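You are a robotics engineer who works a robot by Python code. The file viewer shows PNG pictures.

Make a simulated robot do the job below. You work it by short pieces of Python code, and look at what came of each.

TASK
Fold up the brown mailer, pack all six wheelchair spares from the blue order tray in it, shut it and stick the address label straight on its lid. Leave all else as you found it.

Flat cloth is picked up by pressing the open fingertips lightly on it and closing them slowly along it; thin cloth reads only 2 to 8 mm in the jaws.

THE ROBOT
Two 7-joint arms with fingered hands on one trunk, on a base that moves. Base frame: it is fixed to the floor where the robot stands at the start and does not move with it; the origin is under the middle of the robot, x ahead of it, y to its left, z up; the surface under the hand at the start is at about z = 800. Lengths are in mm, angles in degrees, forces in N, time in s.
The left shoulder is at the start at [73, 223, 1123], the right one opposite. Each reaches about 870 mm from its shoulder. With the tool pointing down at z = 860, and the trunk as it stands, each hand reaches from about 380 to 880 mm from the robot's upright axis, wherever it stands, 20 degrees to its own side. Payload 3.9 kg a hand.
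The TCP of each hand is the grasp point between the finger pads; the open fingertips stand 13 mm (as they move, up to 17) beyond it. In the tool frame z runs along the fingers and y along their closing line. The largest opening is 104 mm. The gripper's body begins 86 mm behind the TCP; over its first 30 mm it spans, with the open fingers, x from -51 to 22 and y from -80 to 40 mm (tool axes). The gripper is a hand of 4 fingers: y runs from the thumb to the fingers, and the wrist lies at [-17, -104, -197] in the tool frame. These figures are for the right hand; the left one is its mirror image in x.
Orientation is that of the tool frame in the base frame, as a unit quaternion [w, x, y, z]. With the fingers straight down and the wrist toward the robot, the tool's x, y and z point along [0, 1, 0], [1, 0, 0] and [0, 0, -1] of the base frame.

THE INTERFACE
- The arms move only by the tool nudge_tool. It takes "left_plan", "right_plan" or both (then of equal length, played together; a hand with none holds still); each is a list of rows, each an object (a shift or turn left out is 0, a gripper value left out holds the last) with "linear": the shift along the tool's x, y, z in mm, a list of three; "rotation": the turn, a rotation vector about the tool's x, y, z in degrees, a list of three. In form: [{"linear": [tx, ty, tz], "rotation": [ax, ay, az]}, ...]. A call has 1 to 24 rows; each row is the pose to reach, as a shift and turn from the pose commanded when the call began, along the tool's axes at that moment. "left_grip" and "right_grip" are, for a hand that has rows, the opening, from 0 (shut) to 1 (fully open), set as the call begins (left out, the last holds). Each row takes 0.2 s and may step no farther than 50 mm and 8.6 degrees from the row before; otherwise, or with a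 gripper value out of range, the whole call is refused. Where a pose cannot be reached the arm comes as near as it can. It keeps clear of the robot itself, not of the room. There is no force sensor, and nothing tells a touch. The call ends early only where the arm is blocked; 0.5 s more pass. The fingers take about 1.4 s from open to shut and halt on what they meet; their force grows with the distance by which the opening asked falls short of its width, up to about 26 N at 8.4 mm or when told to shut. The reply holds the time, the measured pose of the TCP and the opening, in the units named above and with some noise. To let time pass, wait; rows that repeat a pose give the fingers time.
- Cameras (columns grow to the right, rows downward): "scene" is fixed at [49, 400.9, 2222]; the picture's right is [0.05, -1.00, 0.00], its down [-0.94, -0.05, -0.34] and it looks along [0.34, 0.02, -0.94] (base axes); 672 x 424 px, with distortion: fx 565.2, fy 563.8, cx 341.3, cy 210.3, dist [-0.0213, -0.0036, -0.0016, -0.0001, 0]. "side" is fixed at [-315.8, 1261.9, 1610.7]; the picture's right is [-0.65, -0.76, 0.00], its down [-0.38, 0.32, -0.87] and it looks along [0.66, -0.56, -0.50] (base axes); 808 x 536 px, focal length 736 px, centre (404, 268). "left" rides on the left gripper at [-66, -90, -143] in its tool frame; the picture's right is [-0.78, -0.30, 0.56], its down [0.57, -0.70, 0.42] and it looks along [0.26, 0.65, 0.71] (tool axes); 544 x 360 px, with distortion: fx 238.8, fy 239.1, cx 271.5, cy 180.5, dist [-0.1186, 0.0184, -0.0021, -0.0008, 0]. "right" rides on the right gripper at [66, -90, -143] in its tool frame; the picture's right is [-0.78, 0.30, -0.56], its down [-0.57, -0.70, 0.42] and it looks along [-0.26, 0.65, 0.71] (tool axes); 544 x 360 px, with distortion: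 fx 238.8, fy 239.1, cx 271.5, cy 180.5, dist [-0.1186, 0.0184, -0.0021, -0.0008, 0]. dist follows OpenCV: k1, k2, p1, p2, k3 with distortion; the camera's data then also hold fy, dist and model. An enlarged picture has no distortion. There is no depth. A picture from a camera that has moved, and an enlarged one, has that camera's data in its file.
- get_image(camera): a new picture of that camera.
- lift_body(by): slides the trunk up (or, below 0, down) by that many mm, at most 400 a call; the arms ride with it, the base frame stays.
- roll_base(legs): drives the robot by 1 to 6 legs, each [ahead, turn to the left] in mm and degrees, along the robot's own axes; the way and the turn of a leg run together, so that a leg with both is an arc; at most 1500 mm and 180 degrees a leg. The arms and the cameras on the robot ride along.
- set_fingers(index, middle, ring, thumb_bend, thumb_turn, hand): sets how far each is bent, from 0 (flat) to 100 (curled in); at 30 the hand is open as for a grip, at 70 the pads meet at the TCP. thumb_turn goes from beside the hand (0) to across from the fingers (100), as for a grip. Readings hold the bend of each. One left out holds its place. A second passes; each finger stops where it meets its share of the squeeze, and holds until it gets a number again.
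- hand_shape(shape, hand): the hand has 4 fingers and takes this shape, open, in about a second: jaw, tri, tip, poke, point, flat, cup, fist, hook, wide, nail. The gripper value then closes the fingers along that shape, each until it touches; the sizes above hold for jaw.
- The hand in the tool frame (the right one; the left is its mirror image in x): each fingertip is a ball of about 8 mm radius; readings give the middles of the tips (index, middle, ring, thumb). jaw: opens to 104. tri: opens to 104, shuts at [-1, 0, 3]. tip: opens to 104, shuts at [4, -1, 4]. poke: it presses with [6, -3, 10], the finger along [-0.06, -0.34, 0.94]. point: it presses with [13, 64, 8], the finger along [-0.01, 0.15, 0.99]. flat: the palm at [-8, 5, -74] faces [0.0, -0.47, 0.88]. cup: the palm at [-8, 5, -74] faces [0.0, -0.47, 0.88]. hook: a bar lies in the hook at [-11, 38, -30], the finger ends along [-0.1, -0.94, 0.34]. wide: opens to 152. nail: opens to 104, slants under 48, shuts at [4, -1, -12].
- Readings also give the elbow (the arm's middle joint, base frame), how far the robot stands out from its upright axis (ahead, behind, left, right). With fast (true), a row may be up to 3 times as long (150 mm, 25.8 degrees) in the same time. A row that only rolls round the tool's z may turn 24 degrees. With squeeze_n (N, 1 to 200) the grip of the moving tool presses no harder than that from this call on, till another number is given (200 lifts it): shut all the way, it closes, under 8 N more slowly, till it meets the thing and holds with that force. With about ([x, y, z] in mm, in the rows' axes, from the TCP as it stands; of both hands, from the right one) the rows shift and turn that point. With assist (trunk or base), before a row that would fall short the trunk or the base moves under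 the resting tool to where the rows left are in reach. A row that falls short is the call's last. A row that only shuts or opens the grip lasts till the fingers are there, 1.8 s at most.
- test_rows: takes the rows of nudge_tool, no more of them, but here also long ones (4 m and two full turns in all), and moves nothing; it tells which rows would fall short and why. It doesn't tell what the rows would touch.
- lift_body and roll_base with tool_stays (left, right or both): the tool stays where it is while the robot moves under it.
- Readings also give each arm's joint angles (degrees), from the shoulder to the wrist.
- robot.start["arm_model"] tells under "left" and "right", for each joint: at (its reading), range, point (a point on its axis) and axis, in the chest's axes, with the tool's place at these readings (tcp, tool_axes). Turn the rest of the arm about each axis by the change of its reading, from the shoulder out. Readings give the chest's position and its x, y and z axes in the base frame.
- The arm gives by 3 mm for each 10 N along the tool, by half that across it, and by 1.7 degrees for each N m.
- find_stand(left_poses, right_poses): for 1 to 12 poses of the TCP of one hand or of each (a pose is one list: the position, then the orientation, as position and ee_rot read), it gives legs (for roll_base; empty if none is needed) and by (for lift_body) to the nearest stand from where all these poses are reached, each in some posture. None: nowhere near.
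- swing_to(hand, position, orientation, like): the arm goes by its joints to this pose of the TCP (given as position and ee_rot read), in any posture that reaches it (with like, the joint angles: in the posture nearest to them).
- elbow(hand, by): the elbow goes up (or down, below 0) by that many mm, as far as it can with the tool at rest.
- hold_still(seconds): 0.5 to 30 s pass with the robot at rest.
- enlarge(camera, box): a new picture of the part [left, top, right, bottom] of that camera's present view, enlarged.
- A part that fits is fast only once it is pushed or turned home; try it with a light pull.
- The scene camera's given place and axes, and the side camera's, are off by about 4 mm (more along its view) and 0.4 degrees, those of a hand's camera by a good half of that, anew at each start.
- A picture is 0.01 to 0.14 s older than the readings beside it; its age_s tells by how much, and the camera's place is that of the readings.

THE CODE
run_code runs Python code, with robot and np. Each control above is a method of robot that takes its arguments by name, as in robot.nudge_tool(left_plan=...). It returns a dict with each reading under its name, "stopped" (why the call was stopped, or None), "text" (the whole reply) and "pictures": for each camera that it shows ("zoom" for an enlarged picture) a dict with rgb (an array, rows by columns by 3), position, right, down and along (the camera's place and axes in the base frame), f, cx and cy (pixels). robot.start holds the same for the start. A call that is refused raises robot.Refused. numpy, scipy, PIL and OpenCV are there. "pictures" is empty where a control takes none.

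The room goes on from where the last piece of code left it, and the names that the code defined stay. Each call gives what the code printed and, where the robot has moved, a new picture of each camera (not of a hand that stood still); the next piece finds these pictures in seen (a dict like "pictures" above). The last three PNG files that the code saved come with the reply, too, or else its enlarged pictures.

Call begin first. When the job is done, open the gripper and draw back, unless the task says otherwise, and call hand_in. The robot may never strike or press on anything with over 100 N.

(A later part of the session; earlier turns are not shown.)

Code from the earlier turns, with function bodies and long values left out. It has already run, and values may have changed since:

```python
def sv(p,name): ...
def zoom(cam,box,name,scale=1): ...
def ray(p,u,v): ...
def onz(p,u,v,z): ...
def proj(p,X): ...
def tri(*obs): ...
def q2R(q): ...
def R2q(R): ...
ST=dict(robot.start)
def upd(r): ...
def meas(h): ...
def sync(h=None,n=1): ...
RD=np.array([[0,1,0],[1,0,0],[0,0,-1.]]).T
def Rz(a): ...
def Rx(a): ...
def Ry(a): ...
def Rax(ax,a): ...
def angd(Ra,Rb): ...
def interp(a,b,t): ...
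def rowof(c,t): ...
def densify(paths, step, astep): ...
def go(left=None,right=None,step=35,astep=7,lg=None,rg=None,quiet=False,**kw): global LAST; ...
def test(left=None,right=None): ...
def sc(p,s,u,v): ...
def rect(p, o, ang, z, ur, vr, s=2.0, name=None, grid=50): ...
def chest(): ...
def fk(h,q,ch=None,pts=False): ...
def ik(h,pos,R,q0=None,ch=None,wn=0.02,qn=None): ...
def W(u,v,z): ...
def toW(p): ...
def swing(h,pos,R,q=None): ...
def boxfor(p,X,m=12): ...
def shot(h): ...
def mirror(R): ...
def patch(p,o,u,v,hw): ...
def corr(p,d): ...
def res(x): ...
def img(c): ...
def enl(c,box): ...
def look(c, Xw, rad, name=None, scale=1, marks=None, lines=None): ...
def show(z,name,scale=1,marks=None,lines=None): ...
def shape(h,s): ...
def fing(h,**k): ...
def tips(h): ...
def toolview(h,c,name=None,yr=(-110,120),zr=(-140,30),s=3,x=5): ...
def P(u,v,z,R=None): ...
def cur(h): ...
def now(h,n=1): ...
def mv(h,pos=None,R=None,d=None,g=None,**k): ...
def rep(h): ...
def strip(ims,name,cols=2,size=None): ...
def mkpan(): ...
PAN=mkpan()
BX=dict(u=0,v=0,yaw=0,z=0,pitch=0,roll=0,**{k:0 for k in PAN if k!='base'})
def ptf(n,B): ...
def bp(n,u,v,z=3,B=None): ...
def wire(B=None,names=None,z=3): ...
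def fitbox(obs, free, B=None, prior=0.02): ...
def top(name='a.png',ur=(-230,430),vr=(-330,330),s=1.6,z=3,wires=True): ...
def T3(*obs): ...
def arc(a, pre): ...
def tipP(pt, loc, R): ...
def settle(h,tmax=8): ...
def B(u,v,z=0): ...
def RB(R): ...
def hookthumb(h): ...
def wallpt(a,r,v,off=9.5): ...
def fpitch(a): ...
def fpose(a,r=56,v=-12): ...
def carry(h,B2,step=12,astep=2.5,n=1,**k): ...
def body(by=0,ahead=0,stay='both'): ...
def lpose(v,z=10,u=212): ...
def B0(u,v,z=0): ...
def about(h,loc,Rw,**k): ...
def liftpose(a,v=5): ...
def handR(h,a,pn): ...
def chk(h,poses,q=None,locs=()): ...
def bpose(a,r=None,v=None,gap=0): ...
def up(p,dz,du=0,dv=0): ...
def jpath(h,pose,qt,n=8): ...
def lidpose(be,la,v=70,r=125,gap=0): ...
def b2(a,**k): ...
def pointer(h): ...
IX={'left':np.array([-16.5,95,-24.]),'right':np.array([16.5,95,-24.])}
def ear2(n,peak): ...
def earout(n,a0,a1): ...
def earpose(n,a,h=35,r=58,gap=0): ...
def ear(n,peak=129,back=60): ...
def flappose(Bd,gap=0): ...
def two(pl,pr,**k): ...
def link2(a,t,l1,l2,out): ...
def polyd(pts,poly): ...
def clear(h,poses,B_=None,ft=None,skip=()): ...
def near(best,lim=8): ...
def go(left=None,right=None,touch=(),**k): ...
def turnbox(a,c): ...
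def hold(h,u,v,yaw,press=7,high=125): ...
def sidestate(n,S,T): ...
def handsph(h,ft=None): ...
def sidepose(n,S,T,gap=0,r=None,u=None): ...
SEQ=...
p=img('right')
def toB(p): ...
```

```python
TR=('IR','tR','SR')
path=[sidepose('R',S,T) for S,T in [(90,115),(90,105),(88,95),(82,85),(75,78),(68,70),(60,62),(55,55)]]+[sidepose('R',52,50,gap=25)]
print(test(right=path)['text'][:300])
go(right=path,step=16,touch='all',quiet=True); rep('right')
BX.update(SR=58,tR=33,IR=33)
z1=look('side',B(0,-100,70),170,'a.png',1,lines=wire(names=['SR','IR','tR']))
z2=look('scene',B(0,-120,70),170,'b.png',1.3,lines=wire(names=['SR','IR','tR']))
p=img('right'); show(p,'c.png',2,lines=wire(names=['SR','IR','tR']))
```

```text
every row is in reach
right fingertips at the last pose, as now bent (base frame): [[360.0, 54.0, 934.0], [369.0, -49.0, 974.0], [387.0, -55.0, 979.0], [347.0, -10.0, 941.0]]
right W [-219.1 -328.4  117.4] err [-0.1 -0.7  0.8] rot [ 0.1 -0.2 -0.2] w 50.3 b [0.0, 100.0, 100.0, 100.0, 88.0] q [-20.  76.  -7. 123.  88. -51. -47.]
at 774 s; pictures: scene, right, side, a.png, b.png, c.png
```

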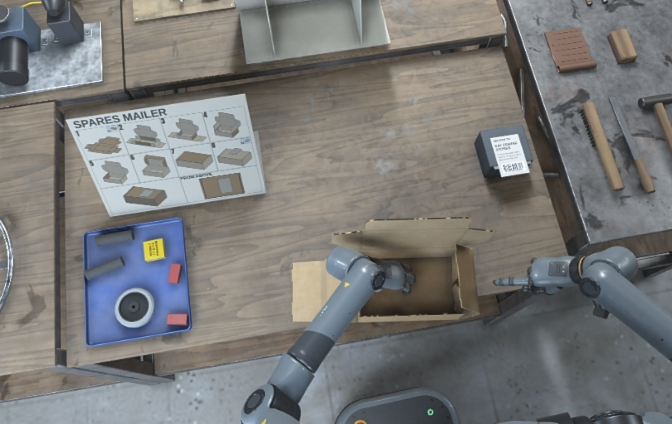

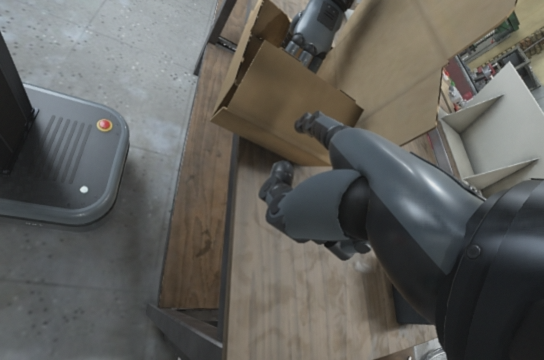

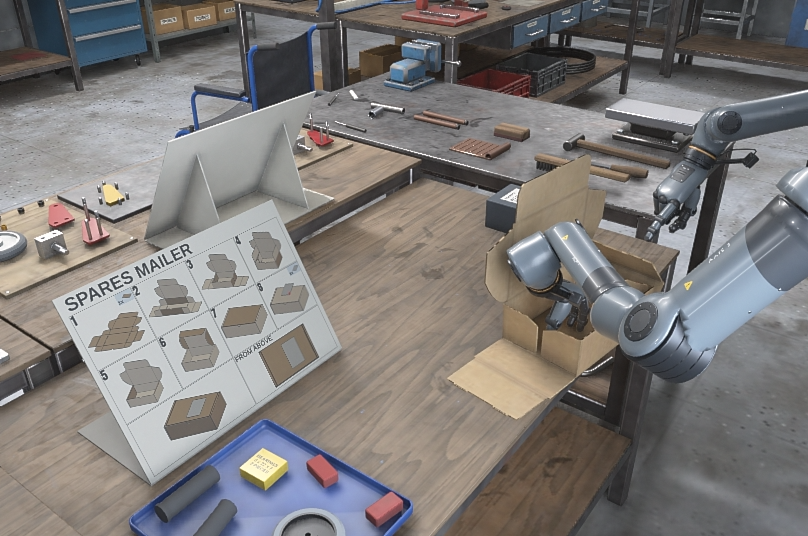

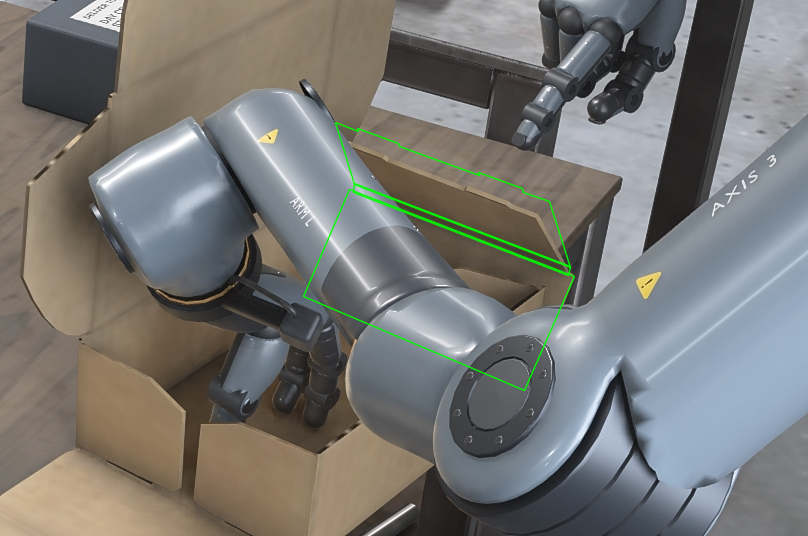

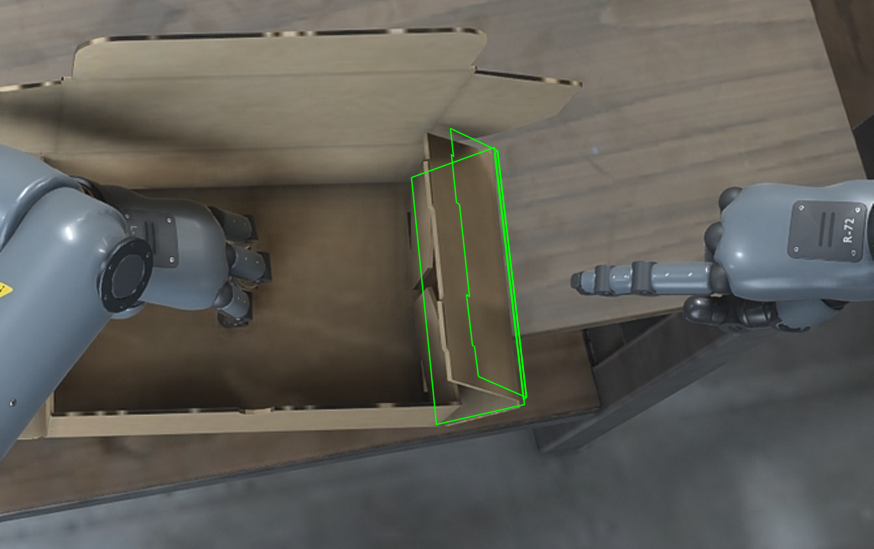

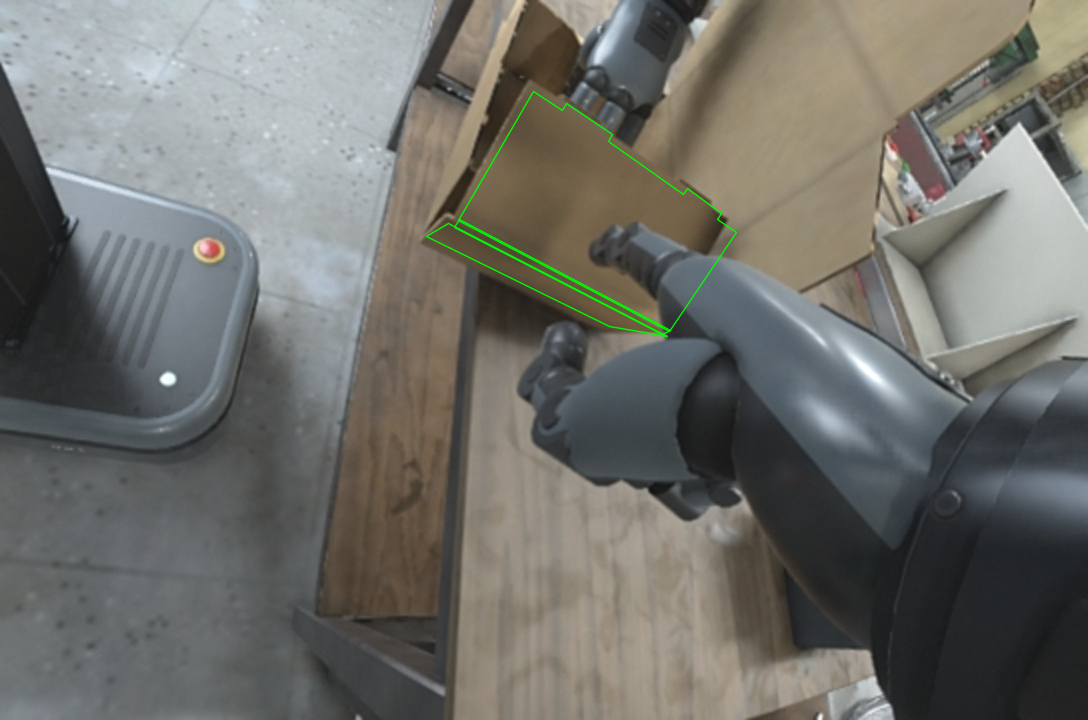

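```python
BX.update(SR=58,tR=40,IR=40)
mv('right',d=(0,-15,25))
shape('right','jaw'); settle('right'); fing('right',index=0,middle=0,ring=0,thumb_bend=62); settle('right')
print(ST['right_fingertips'],ST['right_bend'])
z1=look('side',cur('right')[0]+[0,30,30],150,'a.png',1)
p=img('left'); show(p,'c.png',2)
```

```text
[[16.3, 95.8, -24.5], [-11.1, 105.5, -19.4], [-38.4, 97.2, -23.9], [3.0, -36.8, 5.9]] [0.0, 0.0, 0.0, 32.0, 98.0]
at 780 s; pictures: scene, right, side, a.png, c.png
```

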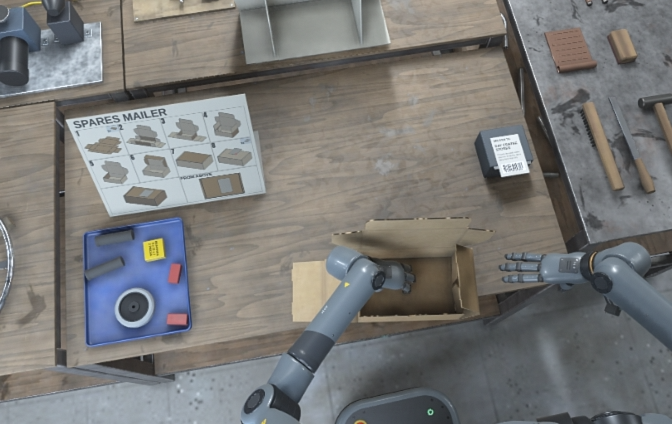

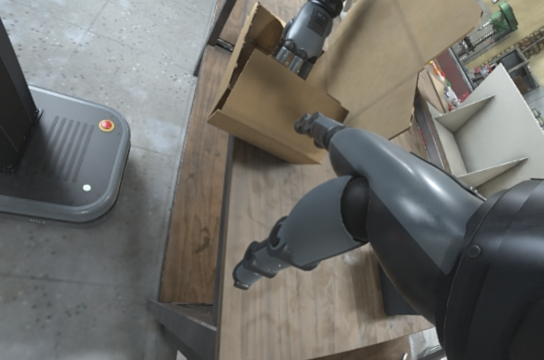

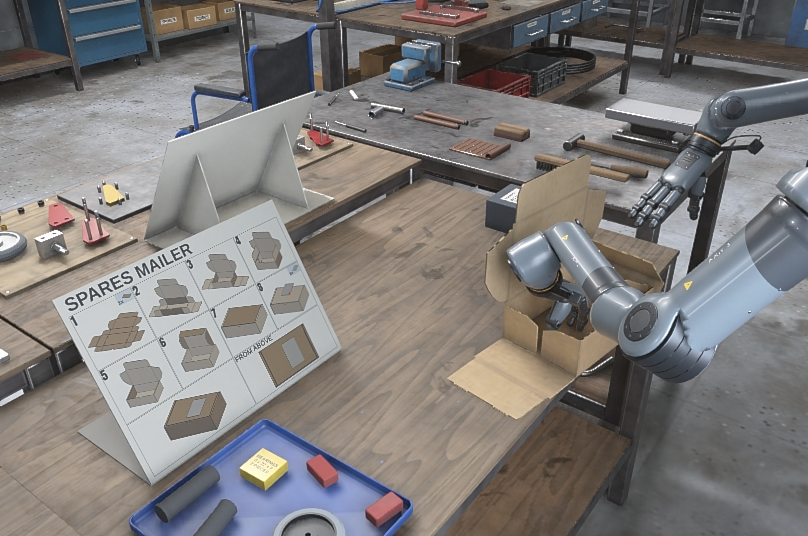

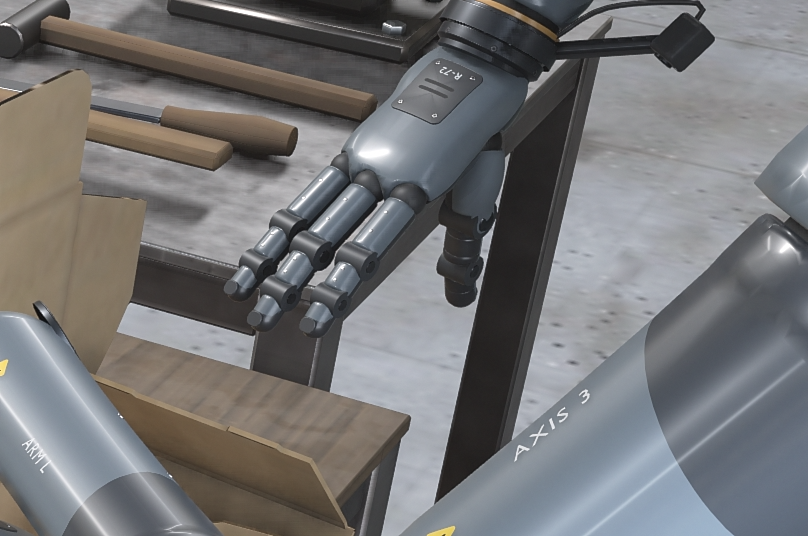

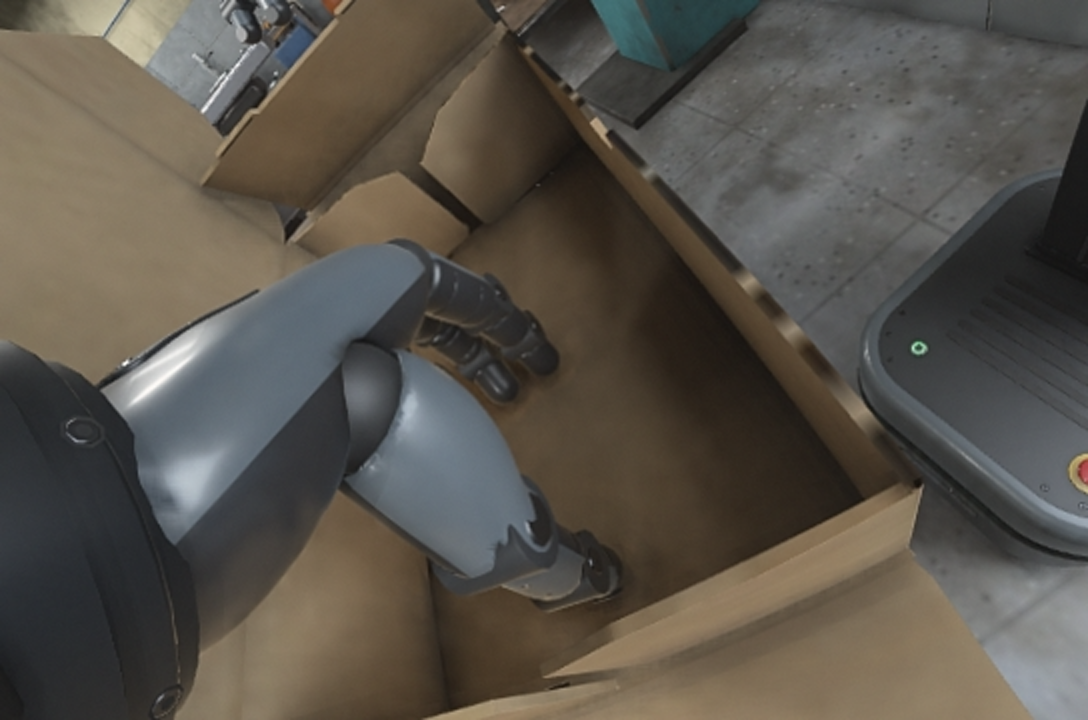

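```python
for tb in (62,70):
    fing('right',thumb_bend=tb); settle('right'); print(ST['right_fingertips'],ST['right_bend'])
print(LAST['text'])
```

```text
[[16.3, 95.8, -24.5], [-11.1, 105.5, -19.4], [-38.4, 97.2, -23.9], [3.3, -36.8, 6.0]] [0.0, 0.0, 0.0, 32.0, 97.0]
[[16.3, 95.8, -24.5], [-11.1, 105.5, -19.4], [-38.4, 97.2, -23.9], [4.9, -21.4, 6.0]] [0.0, 0.0, 0.0, 32.0, 97.0]
t: 774.9
left_position: [360.1, 298.5, 815.0]
left_ee_rot: [0.003, 0.999, 0.052, 0.005]
left_grip_width: 73.9
left_shape: jaw
left_bend: [42.0, 42.0, 42.0, 41.0, 99.0]
left_fingertips: [[-10.9, 44.7, 4.2], [11.0, 44.1, 3.1], [33.8, 43.4, -0.7], [0.3, -45.9, 2.5]]
left_joint angles: [27.0, 23.1, -47.8, 86.0, 66.3, -64.5, -58.5]
left_elbow: [46.7, 531.6, 1084.8]
right_position: [360.7, -59.1, 941.0]
right_ee_rot: [-0.003, 0.092, 0.995, -0.043]
right_grip_width: 50.3
right_shape: fingers
right_bend: [0.0, 100.0, 100.0, 100.0, 88.0]
right_fingertips: [[16.8, 96.2, -25.6], [-10.9, -6.8, -56.1], [-29.2, -10.2, -61.1], [18.9, 30.2, -26.6]]
right_joint angles: [-23.8, 78.6, -0.2, 123.4, 93.2, -52.5, -48.8]
right_elbow: [63.3, -299.3, 1261.4]
right joints allow a turn about the tool's z of: [180.0, -170.0]
trunk travel left (down, up): [-771.0, 169.0]
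robot x, y, heading: [-96.6, 183.9, 15.0]
stands out: [555.0, 240.0, 382.0, 578.0]
chest position: [-98.3, 180.9, 1317.1]
chest axes: [[0.9666, 0.2564, 0.0008], [-0.2564, 0.9666, 0.0002], [-0.0007, -0.0004, 1.0]]
at 785 s; pictures: scene, right, side
```

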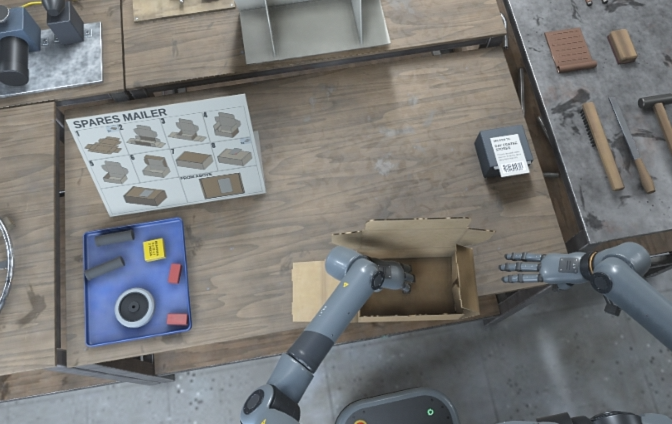

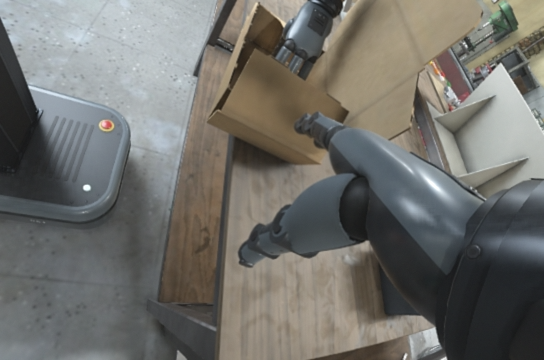

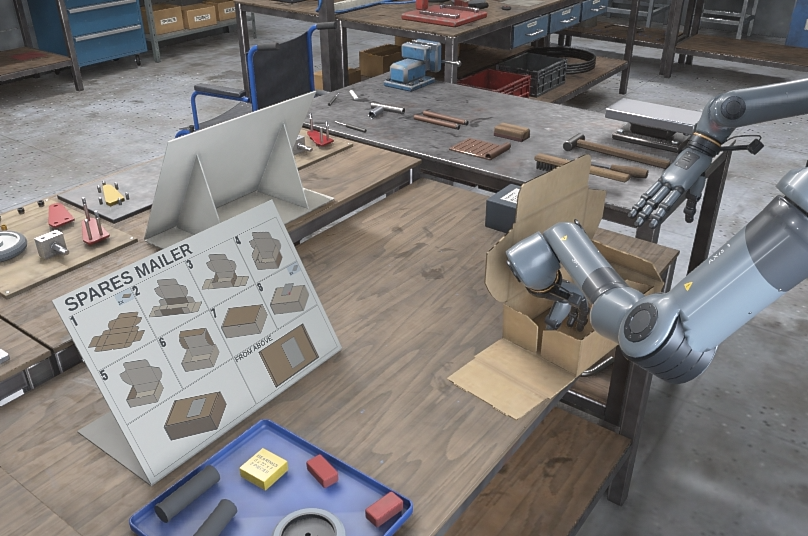

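```python
def pinchpose(n,S,pit,hh,gap=0,u=8,yw=86,th=None):
    s=1 if n=='L' else -1; h='left' if s>0 else 'right'; b=sidestate(n,S,90)
    pt=bp('S'+n,u,s*(126.5+hh),-8-gap,b)
    return tipP(pt,th if th is not None else ST[h+'_fingertips'][3],RB(Rz(-s*yw)@Ry(pit)@RD))
def needT(n,pose,S,ft=None):
    h='left' if n=='L' else 'right'
    for T in range(180,40,-2):
        c=clear(h,[pose],B_=sidestate(n,S,T),ft=ft)
        if c['I'+n][0]<0: return T,c['I'+n][1]
    return None
for S,pit,hh,gap in [(58,-45,55,45),(58,-45,55,20),(58,-42,55,0),(65,-35,52,0),(72,-28,50,0),(80,-20,48,0),(86,-12,46,0),(90,-8,45,0),(90,-4,35,0),(90,0,25,0)]:
    ps=pinchpose('R',S,pit,hh,gap)
    c=clear('right',[ps],B_=sidestate('R',S,90))
    print(S,pit,hh,gap,toB(toW(ps[0])).round(),needT('R',ps,S),{k:v[:2] for k,v in c.items() if v[0]<22})
path=[pinchpose('R',*a) for a in [(58,-45,55,70),(58,-45,55,20),(58,-42,55,0),(65,-35,52,0),(72,-28,50,0),(80,-20,48,0),(86,-12,46,0),(90,-8,45,0),(90,-4,35,0),(90,0,25,0)]]
print(test(right=path)['text'][:600])
```

```text
58 -45 55 45 [  14. -191.   39.] (74, 'middletip') {'IR': (16.0, 'middletip'), 'fR': (17.7, 'ringtip'), 'table': (11.3, 'thumbtip')}
58 -45 55 20 [  14. -170.   52.] (76, 'middletip') {'lid': (18.5, 'ringtip'), 'SR': (20.0, 'thumbtip'), 'IR': (16.1, 'middletip'), 'fR': (18.1, 'ringtip')}
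58 -42 55 0 [  14. -152.   62.] (72, 'middle') {'lid': (17.8, 'ringtip'), 'SR': (-0.0, 'thumbtip'), 'tR': (6.4, 'thumb'), 'IR': (12.5, 'thumb'), 'fR': (19.5, 'ring')}
65 -35 52 0 [  14. -143.   62.] (74, 'ring') {'lid': (16.9, 'ringtip'), 'SR': (-0.0, 'thumbtip'), 'tR': (7.4, 'thumb'), 'IR': (13.1, 'thumb'), 'fR': (19.2, 'palm')}
72 -28 50 0 [  14. -135.   61.] (76, 'ring') {'lid': (16.1, 'ringtip'), 'SR': (-0.0, 'thumbtip'), 'tR': (7.6, 'thumb'), 'IR': (13.0, 'ringtip'), 'fR': (18.5, 'palm')}
80 -20 48 0 [  14. -127.   60.] (78, 'ring') {'lid': (15.2, 'ringtip'), 'eFR': (17.9, 'thumbtip'), 'eBR': (17.7, 'thumbtip'), 'SR': (-0.0, 'thumbtip'), 'tR': (8.1, 'thumb'), 'IR': (11.1, 'ringtip'), 'fR': (17.8, 'palm')}
86 -12 46 0 [  14. -120.   57.] (82, 'ring') {'lid': (14.5, 'ringtip'), 'eFR': (13.5, 'thumbtip'), 'eBR': (12.7, 'thumbtip'), 'SR': (0.0, 'thumbtip'), 'tR': (7.8, 'thumb'), 'IR': (8.1, 'ring'), 'fR': (17.1, 'palm')}
90 -8 45 0 [  14. -116.   55.] (84, 'ring') {'B': (17.4, 'ringtip'), 'lid': (14.2, 'ringtip'), 'eFR': (10.8, 'thumbtip'), 'eBR': (9.6, 'thumbtip'), 'SR': (-0.0, 'thumbtip'), 'tR': (8.2, 'thumb'), 'IR': (6.9, 'ring'), 'fR': (17.9, 'palm')}
90 -4 35 0 [  14. -115.   44.] (94, 'ring') {'B': (13.7, 'ringtip'), 'lid': (14.7, 'ringtip'), 'eFR': (10.7, 'thumbtip'), 'eBR': (9.6, 'thumbtip'), 'SR': (-0.0, 'thumbtip'), 'tR': (8.5, 'thumb'), 'IR': (-4.2, 'middle'), 'fR': (17.4, 'palm')}
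90 0 25 0 [  14. -115.   32.] (102, 'ring') {'base': (17.2, 'thumbtip'), 'B': (13.2, 'ringtip'), 'lid': (15.4, 'palm'), 'eFR': (10.6, 'thumbtip'), 'eBR': (9.5, 'thumbtip'), 'SR': (-0.0, 'thumbtip'), 'tR': (6.7, 'thumb'), 'IR': (-9.0, 'ring'), 'fR': (15.6, 'wrist'), 'table': (18.5, 'thumbtip')}
every row is in reach
right fingertips at the last pose, as now bent (base frame): [[372.0, 234.0, 857.0], [400.0, 245.0, 852.0], [428.0, 236.0, 857.0], [385.0, 117.0, 827.0]]
at 785 s; pictures: scene, side
```

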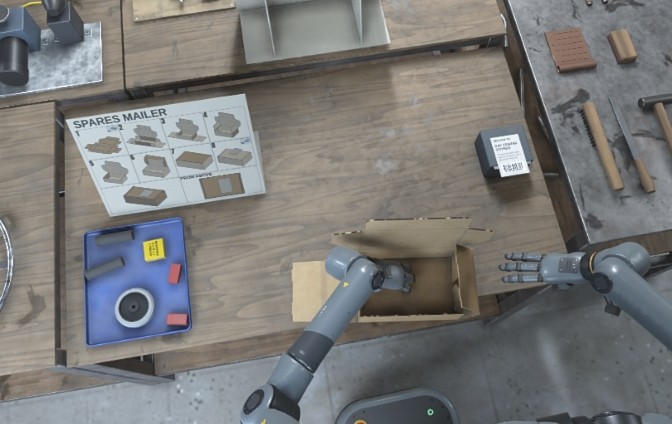

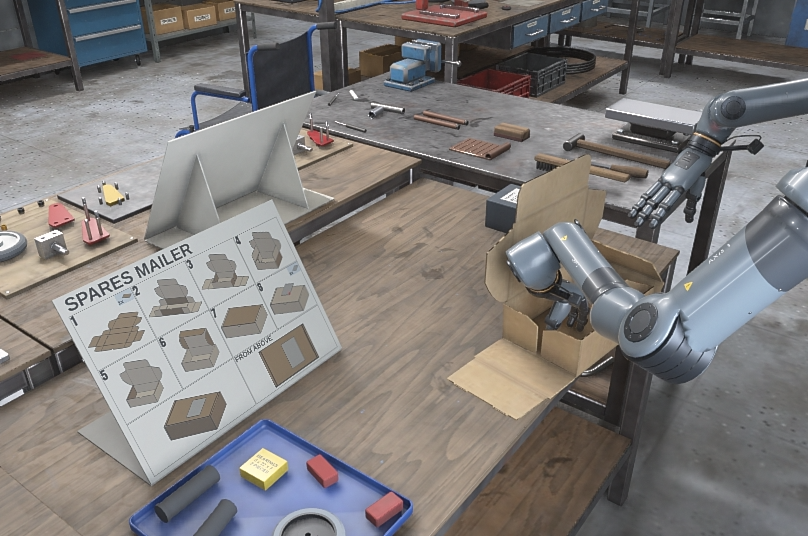

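```python
mv('left',d=(0,0,22),touch=('base','table')); mv('left',g=0.52); settle('left')
hold('left',-3,66,-88,press=8,high=30)
u0=-2
st=pinchpose('R',58,-45,55,45,u=u0)
go(right=[up(st,50,0,-70),up(st,0,0,-40),st],quiet=True); rep('right')
go(right=[pinchpose('R',58,-42,55,4,u=u0)],quiet=True); rep('right')
z1=look('side',B(0,-100,70),170,'a.png',1,lines=wire(names=['SR','IR','tR']))
p=img('left'); show(p,'b.png',2)
p=img('right'); show(p,'c.png',2,lines=wire(names=['SR','IR','tR']))
```

```text
Traceback (most recent call last):
  File "code107", line 2, in <module>
    hold('left',-3,66,-88,press=8,high=30)
    ~~~~^^^^^^^^^^^^^^^^^^^^^^^^^^^^^^^^^^
  File "code94", line 5, in hold
    mv(h,B(u,v,high),R); mv(h,B(u,v,zc+10)); mv(h,B(u,v,zc-press),step=6,touch=('base','table')); rep(h)
                                             ~~^^^^^^^^^^^^^^^^^^^^^^^^^^^^^^^^^^^^^^^^^^^^^^^^^
  File "code21", line 15, in mv
    ok=go(**a,quiet=True,**k); return ok
  File "code90", line 54, in go
    if bad: raise RuntimeError('%s would touch %s of %d'%(h,bad,len(d)))
            ^^^^^^^^^^^^^^^^^^^^^^^^^^^^^^^^^^^^^^^^^^^^^^^^^^^^^^^^^^^^
RuntimeError: left would touch {'eFL': (0.2, 'thumb', 1)} of 3
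at 789 s; pictures: scene, left, side
```

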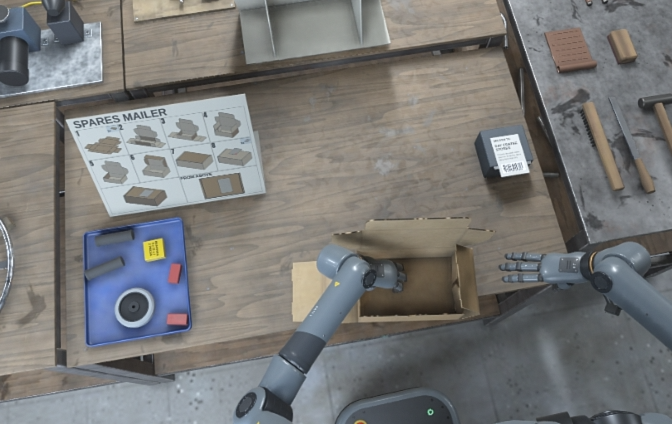

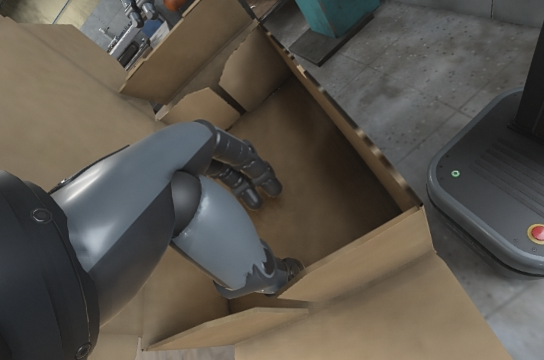

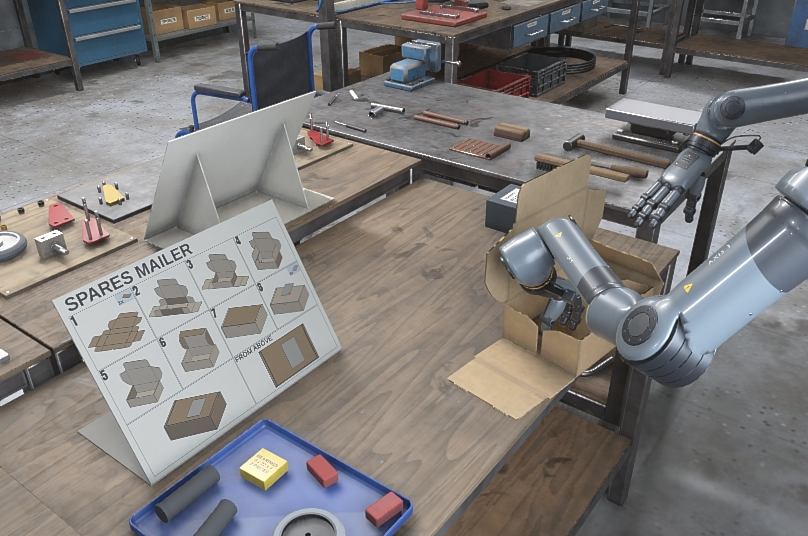

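```python
hold('left',-3,62,-88,press=8,high=26)
u0=-2
st=pinchpose('R',58,-45,55,45,u=u0)
go(right=[up(st,50,0,-70),up(st,0,0,-40),st],quiet=True); rep('right')
go(right=[pinchpose('R',58,-42,55,4,u=u0)],quiet=True); rep('right')
z1=look('side',B(0,-100,70),170,'a.png',1,lines=wire(names=['SR','IR','tR']))
p=img('left'); show(p,'b.png',2)
p=img('right'); show(p,'c.png',2,lines=wire(names=['SR','IR','tR']))
```

```text
left W [-134.    19.5   15.3] err [ 1.3 -2.2  8.9] rot [ 0.2 -0.7 -0.6] w 53.9 b [50.0, 49.0, 49.0, 50.0, 100.0] q [ 26.  24. -47.  86.  68. -65. -60.]
right W [-165.8 -228.4   37.9] err [ 2.5  1.1 -0.7] rot [-0.2 -0.1 -0.1] w 106.8 b [0.0, 0.0, 0.0, 32.0, 97.0] q [   1.   37.   -6.   72.  124.  -80. -106.]
Traceback (most recent call last):
  File "code108", line 5, in <module>
    go(right=[pinchpose('R',58,-42,55,4,u=u0)],quiet=True); rep('right')
    ~~^^^^^^^^^^^^^^^^^^^^^^^^^^^^^^^^^^^^^^^^^^^^^^^^^^^^
  File "code90", line 54, in go
    if bad: raise RuntimeError('%s would touch %s of %d'%(h,bad,len(d)))
            ^^^^^^^^^^^^^^^^^^^^^^^^^^^^^^^^^^^^^^^^^^^^^^^^^^^^^^^^^^^^
RuntimeError: right would touch {'IR': (0.6, 'middletip', 2)} of 6
at 794 s; pictures: scene, right, left, side
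```

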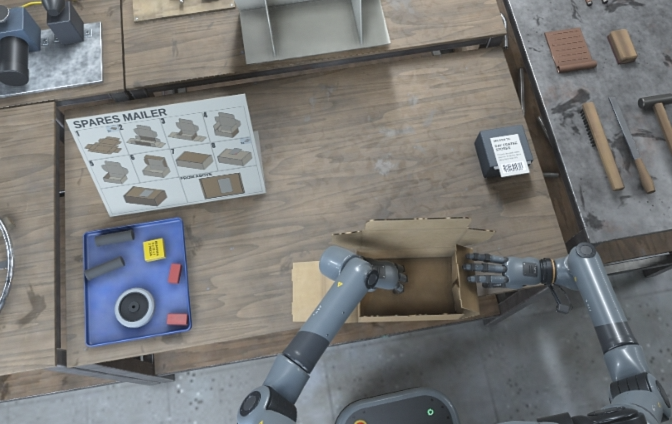

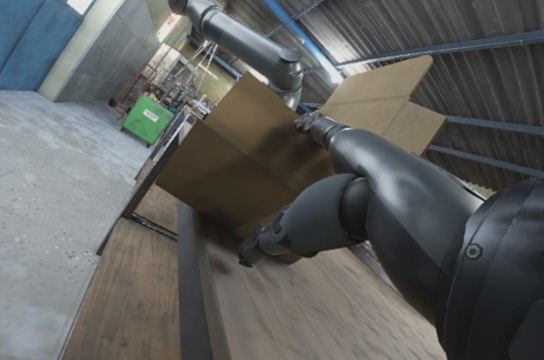

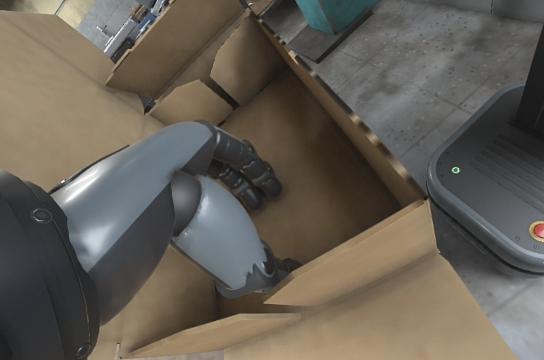

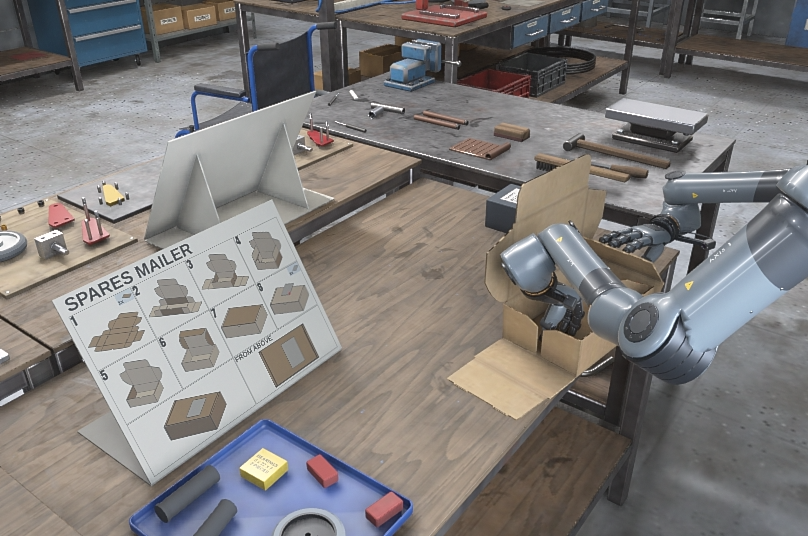

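```python
PS=[(58,-44,55,15),(58,-42,55,0),(65,-35,52,0),(72,-28,50,0),(80,-20,48,0),(86,-12,46,0),(90,-8,45,0)]
go(right=[pinchpose('R',*a,u=u0) for a in PS],touch=TR,step=12,astep=4,quiet=True); rep('right'); rep('left')
BX.update(SR=90,tR=43,IR=43)
print(toB(tips('right')).round(1))
z1=look('scene',B(0,-100,70),170,'a.png',1.3,lines=wire(names=['SR','IR','tR']))
p=img('left'); show(p,'b.png',2)
p=img('right'); show(p,'c.png',2,lines=wire(names=['SR','IR','tR']))
```

```text
right W [-155.  -155.6   56.6] err [ 0.9 -0.3  1.2] rot [-0.2 -0.1  0. ] w 118.6 b [0.0, 0.0, 0.0, 32.0, 98.0] q [  6.  51. -32. 109.  80. -52. -53.]
left W [-133.4   19.9   15.8] err [ 1.9 -1.8  9.4] rot [ 0.6 -0.6 -0.6] w 54.1 b [50.0, 49.0, 49.0, 48.0, 100.0] q [ 27.  24. -47.  86.  68. -65. -60.]
[[  -5.5  -23.2   94. ]
 [  23.2  -14.3   90.7]
 [  50.8  -26.3   93.4]
 [  -1.  -148.6   45.4]]
at 798 s; pictures: scene, right, side, a.png, b.png, c.png
```

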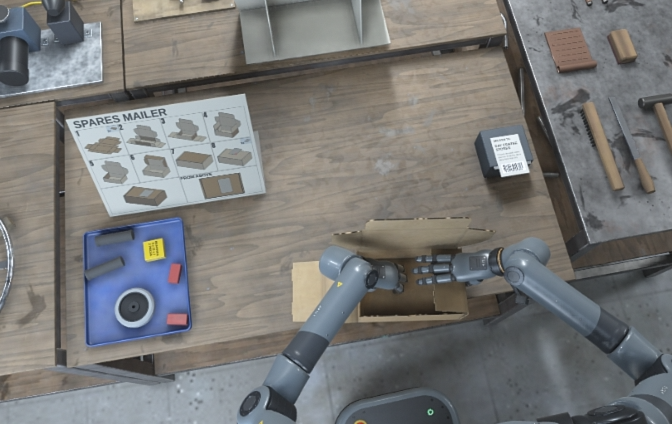

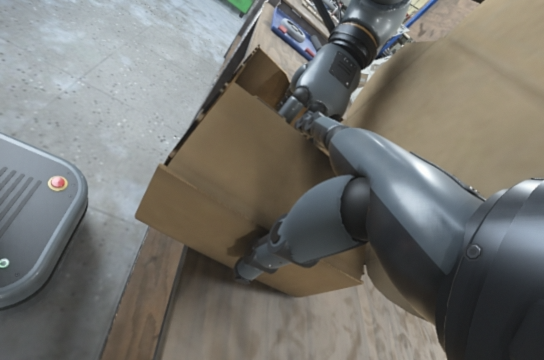

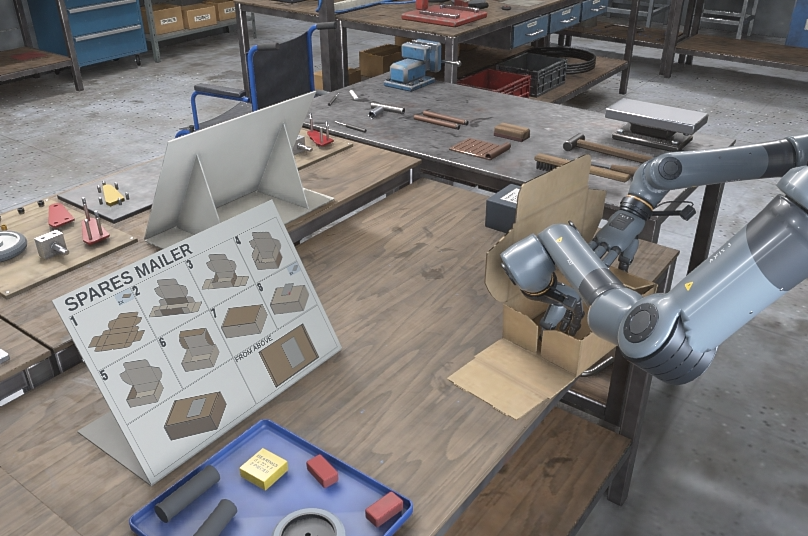

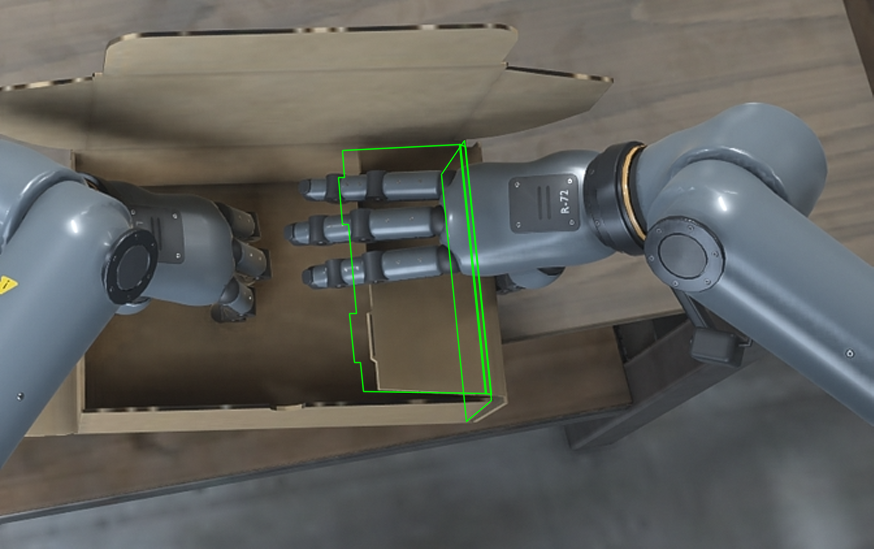

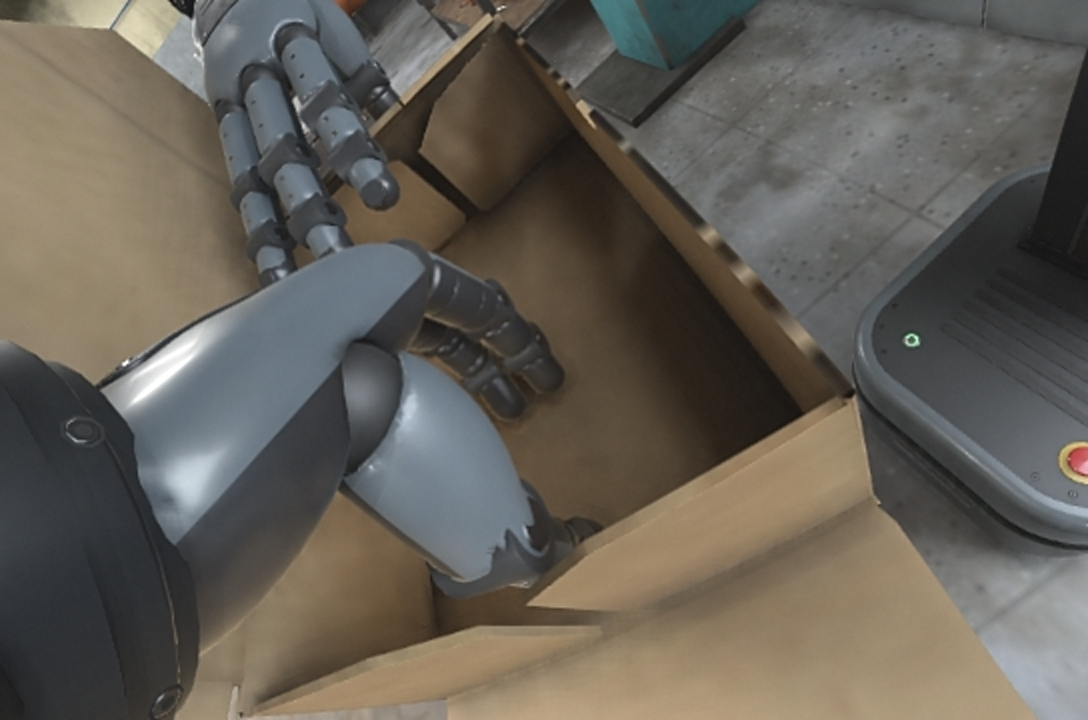

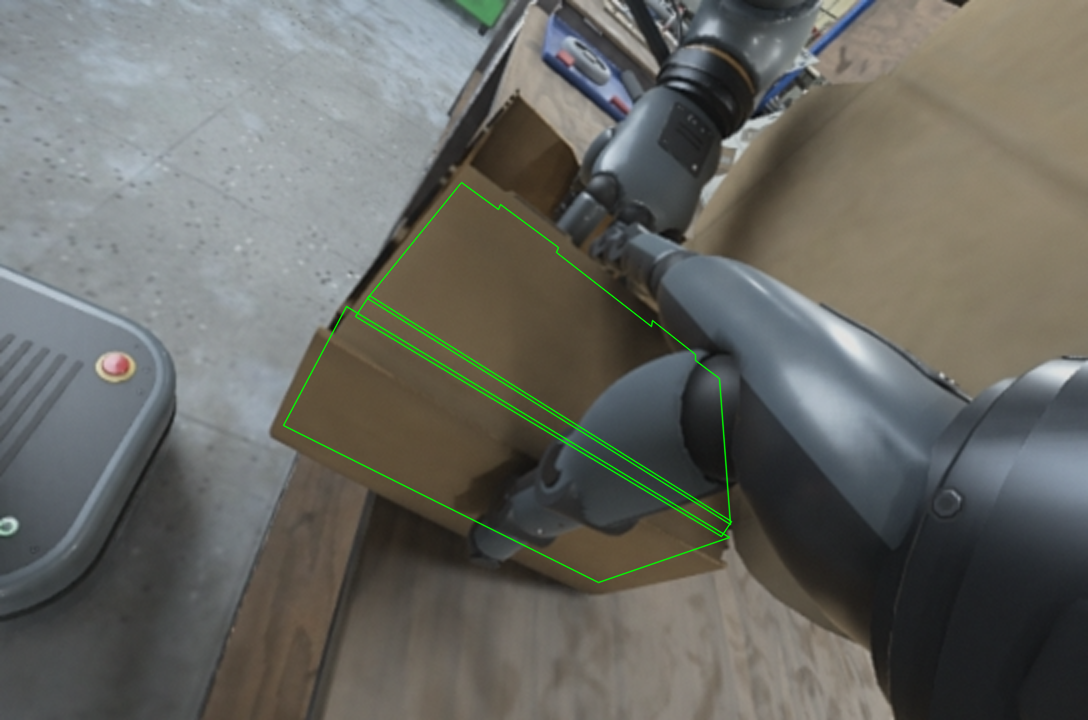

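```python
TH70=[4.9,-21.4,6.0]
fing('right',thumb_bend=80); settle('right'); print(toB(tips('right')).round(1),ST['right_bend'])
fing('right',index=15,middle=15,ring=15); settle('right'); print(toB(tips('right')).round(1),ST['right_bend'])
z1=look('scene',B(0,-100,70),170,'a.png',1.3,lines=wire(names=['SR','IR','tR']))
p=img('left'); show(p,'b.png',2)
p=img('right'); show(p,'c.png',2,lines=wire(names=['SR','IR','tR']))
```

```text
[[  -5.3  -23.5   93.9]
 [  23.4  -14.7   90.6]
 [  50.1  -27.    93.9]
 [   0.9 -168.    44.7]] [0.0, 0.0, 0.0, 33.0, 97.0]
[[  -4.   -39.9   73.5]
 [  21.6  -33.5   70.6]
 [  48.1  -40.7   75.6]
 [  -0.1 -169.2   44.9]] [16.0, 15.0, 15.0, 35.0, 97.0]
at 809 s; pictures: scene, side, a.png, b.png, c.png
```

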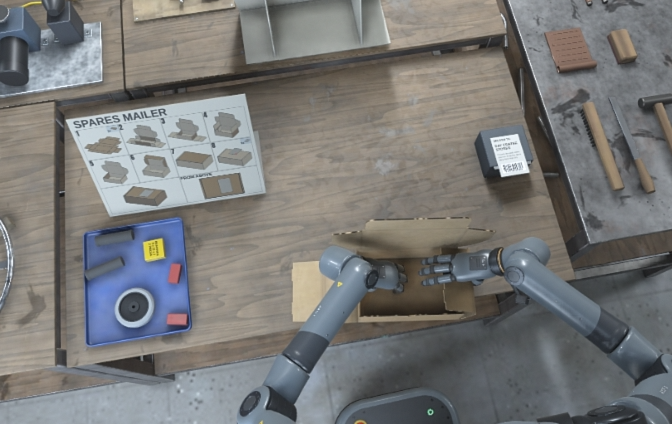

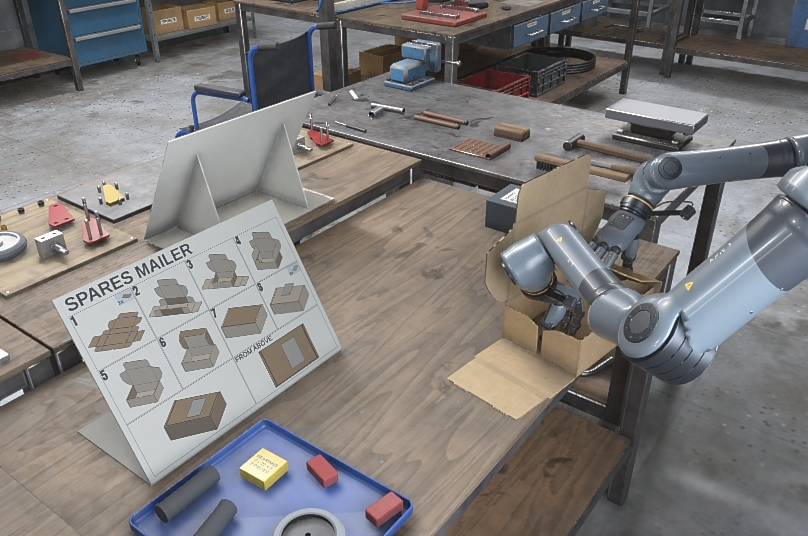

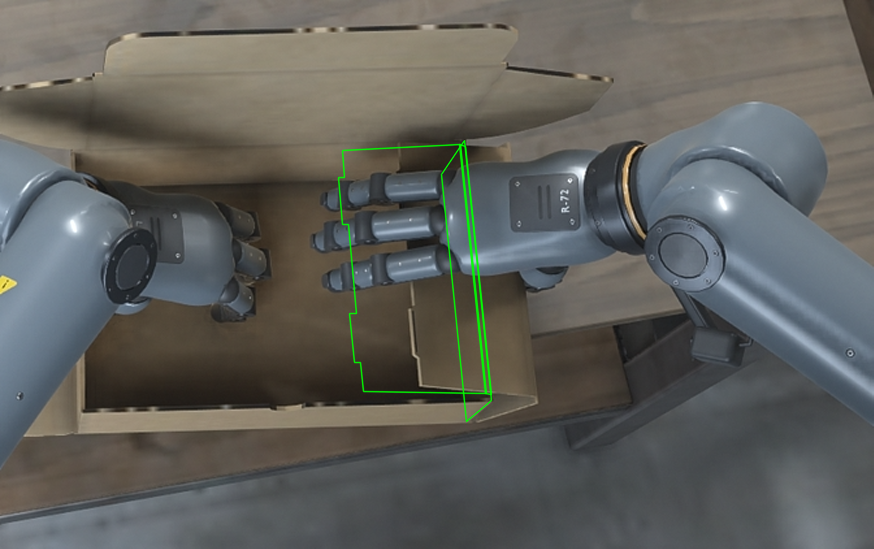

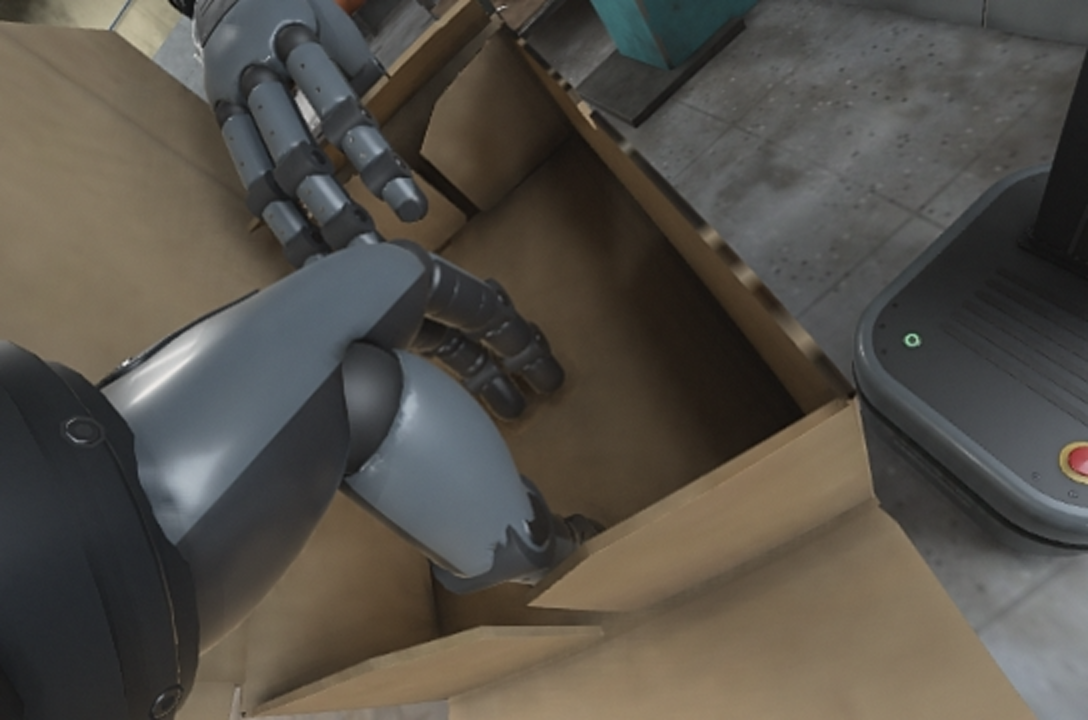

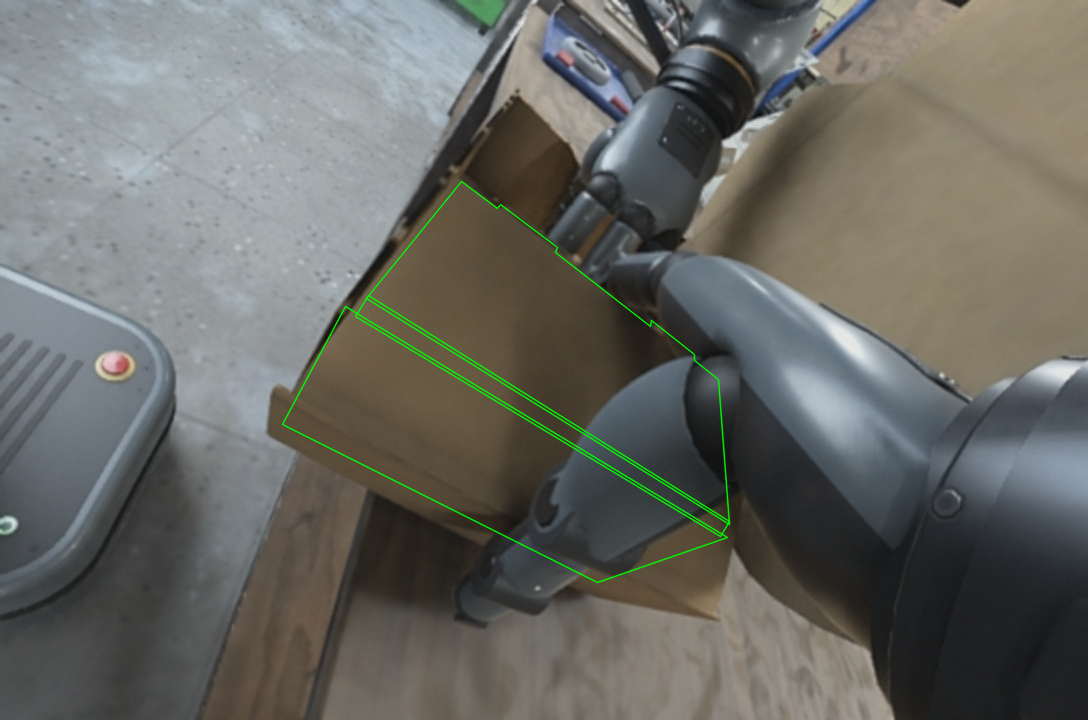

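```python
mv('right',d=(0,0,0.3),touch='all',squeeze_n=200)
fing('right',thumb_bend=75); print(toB(tips('right')).round(1),ST['right_bend'])
settle('right'); print(toB(tips('right')).round(1),ST['right_bend'])
```

```text
[[  -4.6  -39.9   73.1]
 [  21.   -33.5   70.2]
 [  47.   -41.7   73.7]
 [  -1.4 -164.9   44.8]] [16.0, 15.0, 15.0, 35.0, 97.0]
[[  -4.5  -39.9   75.7]
 [  20.9  -34.6   70.9]
 [  45.3  -47.3   72.6]
 [  -2.1 -163.8   55.4]] [16.0, 15.0, 19.0, 11.0, 97.0]
at 815 s; pictures: scene, right, side
```

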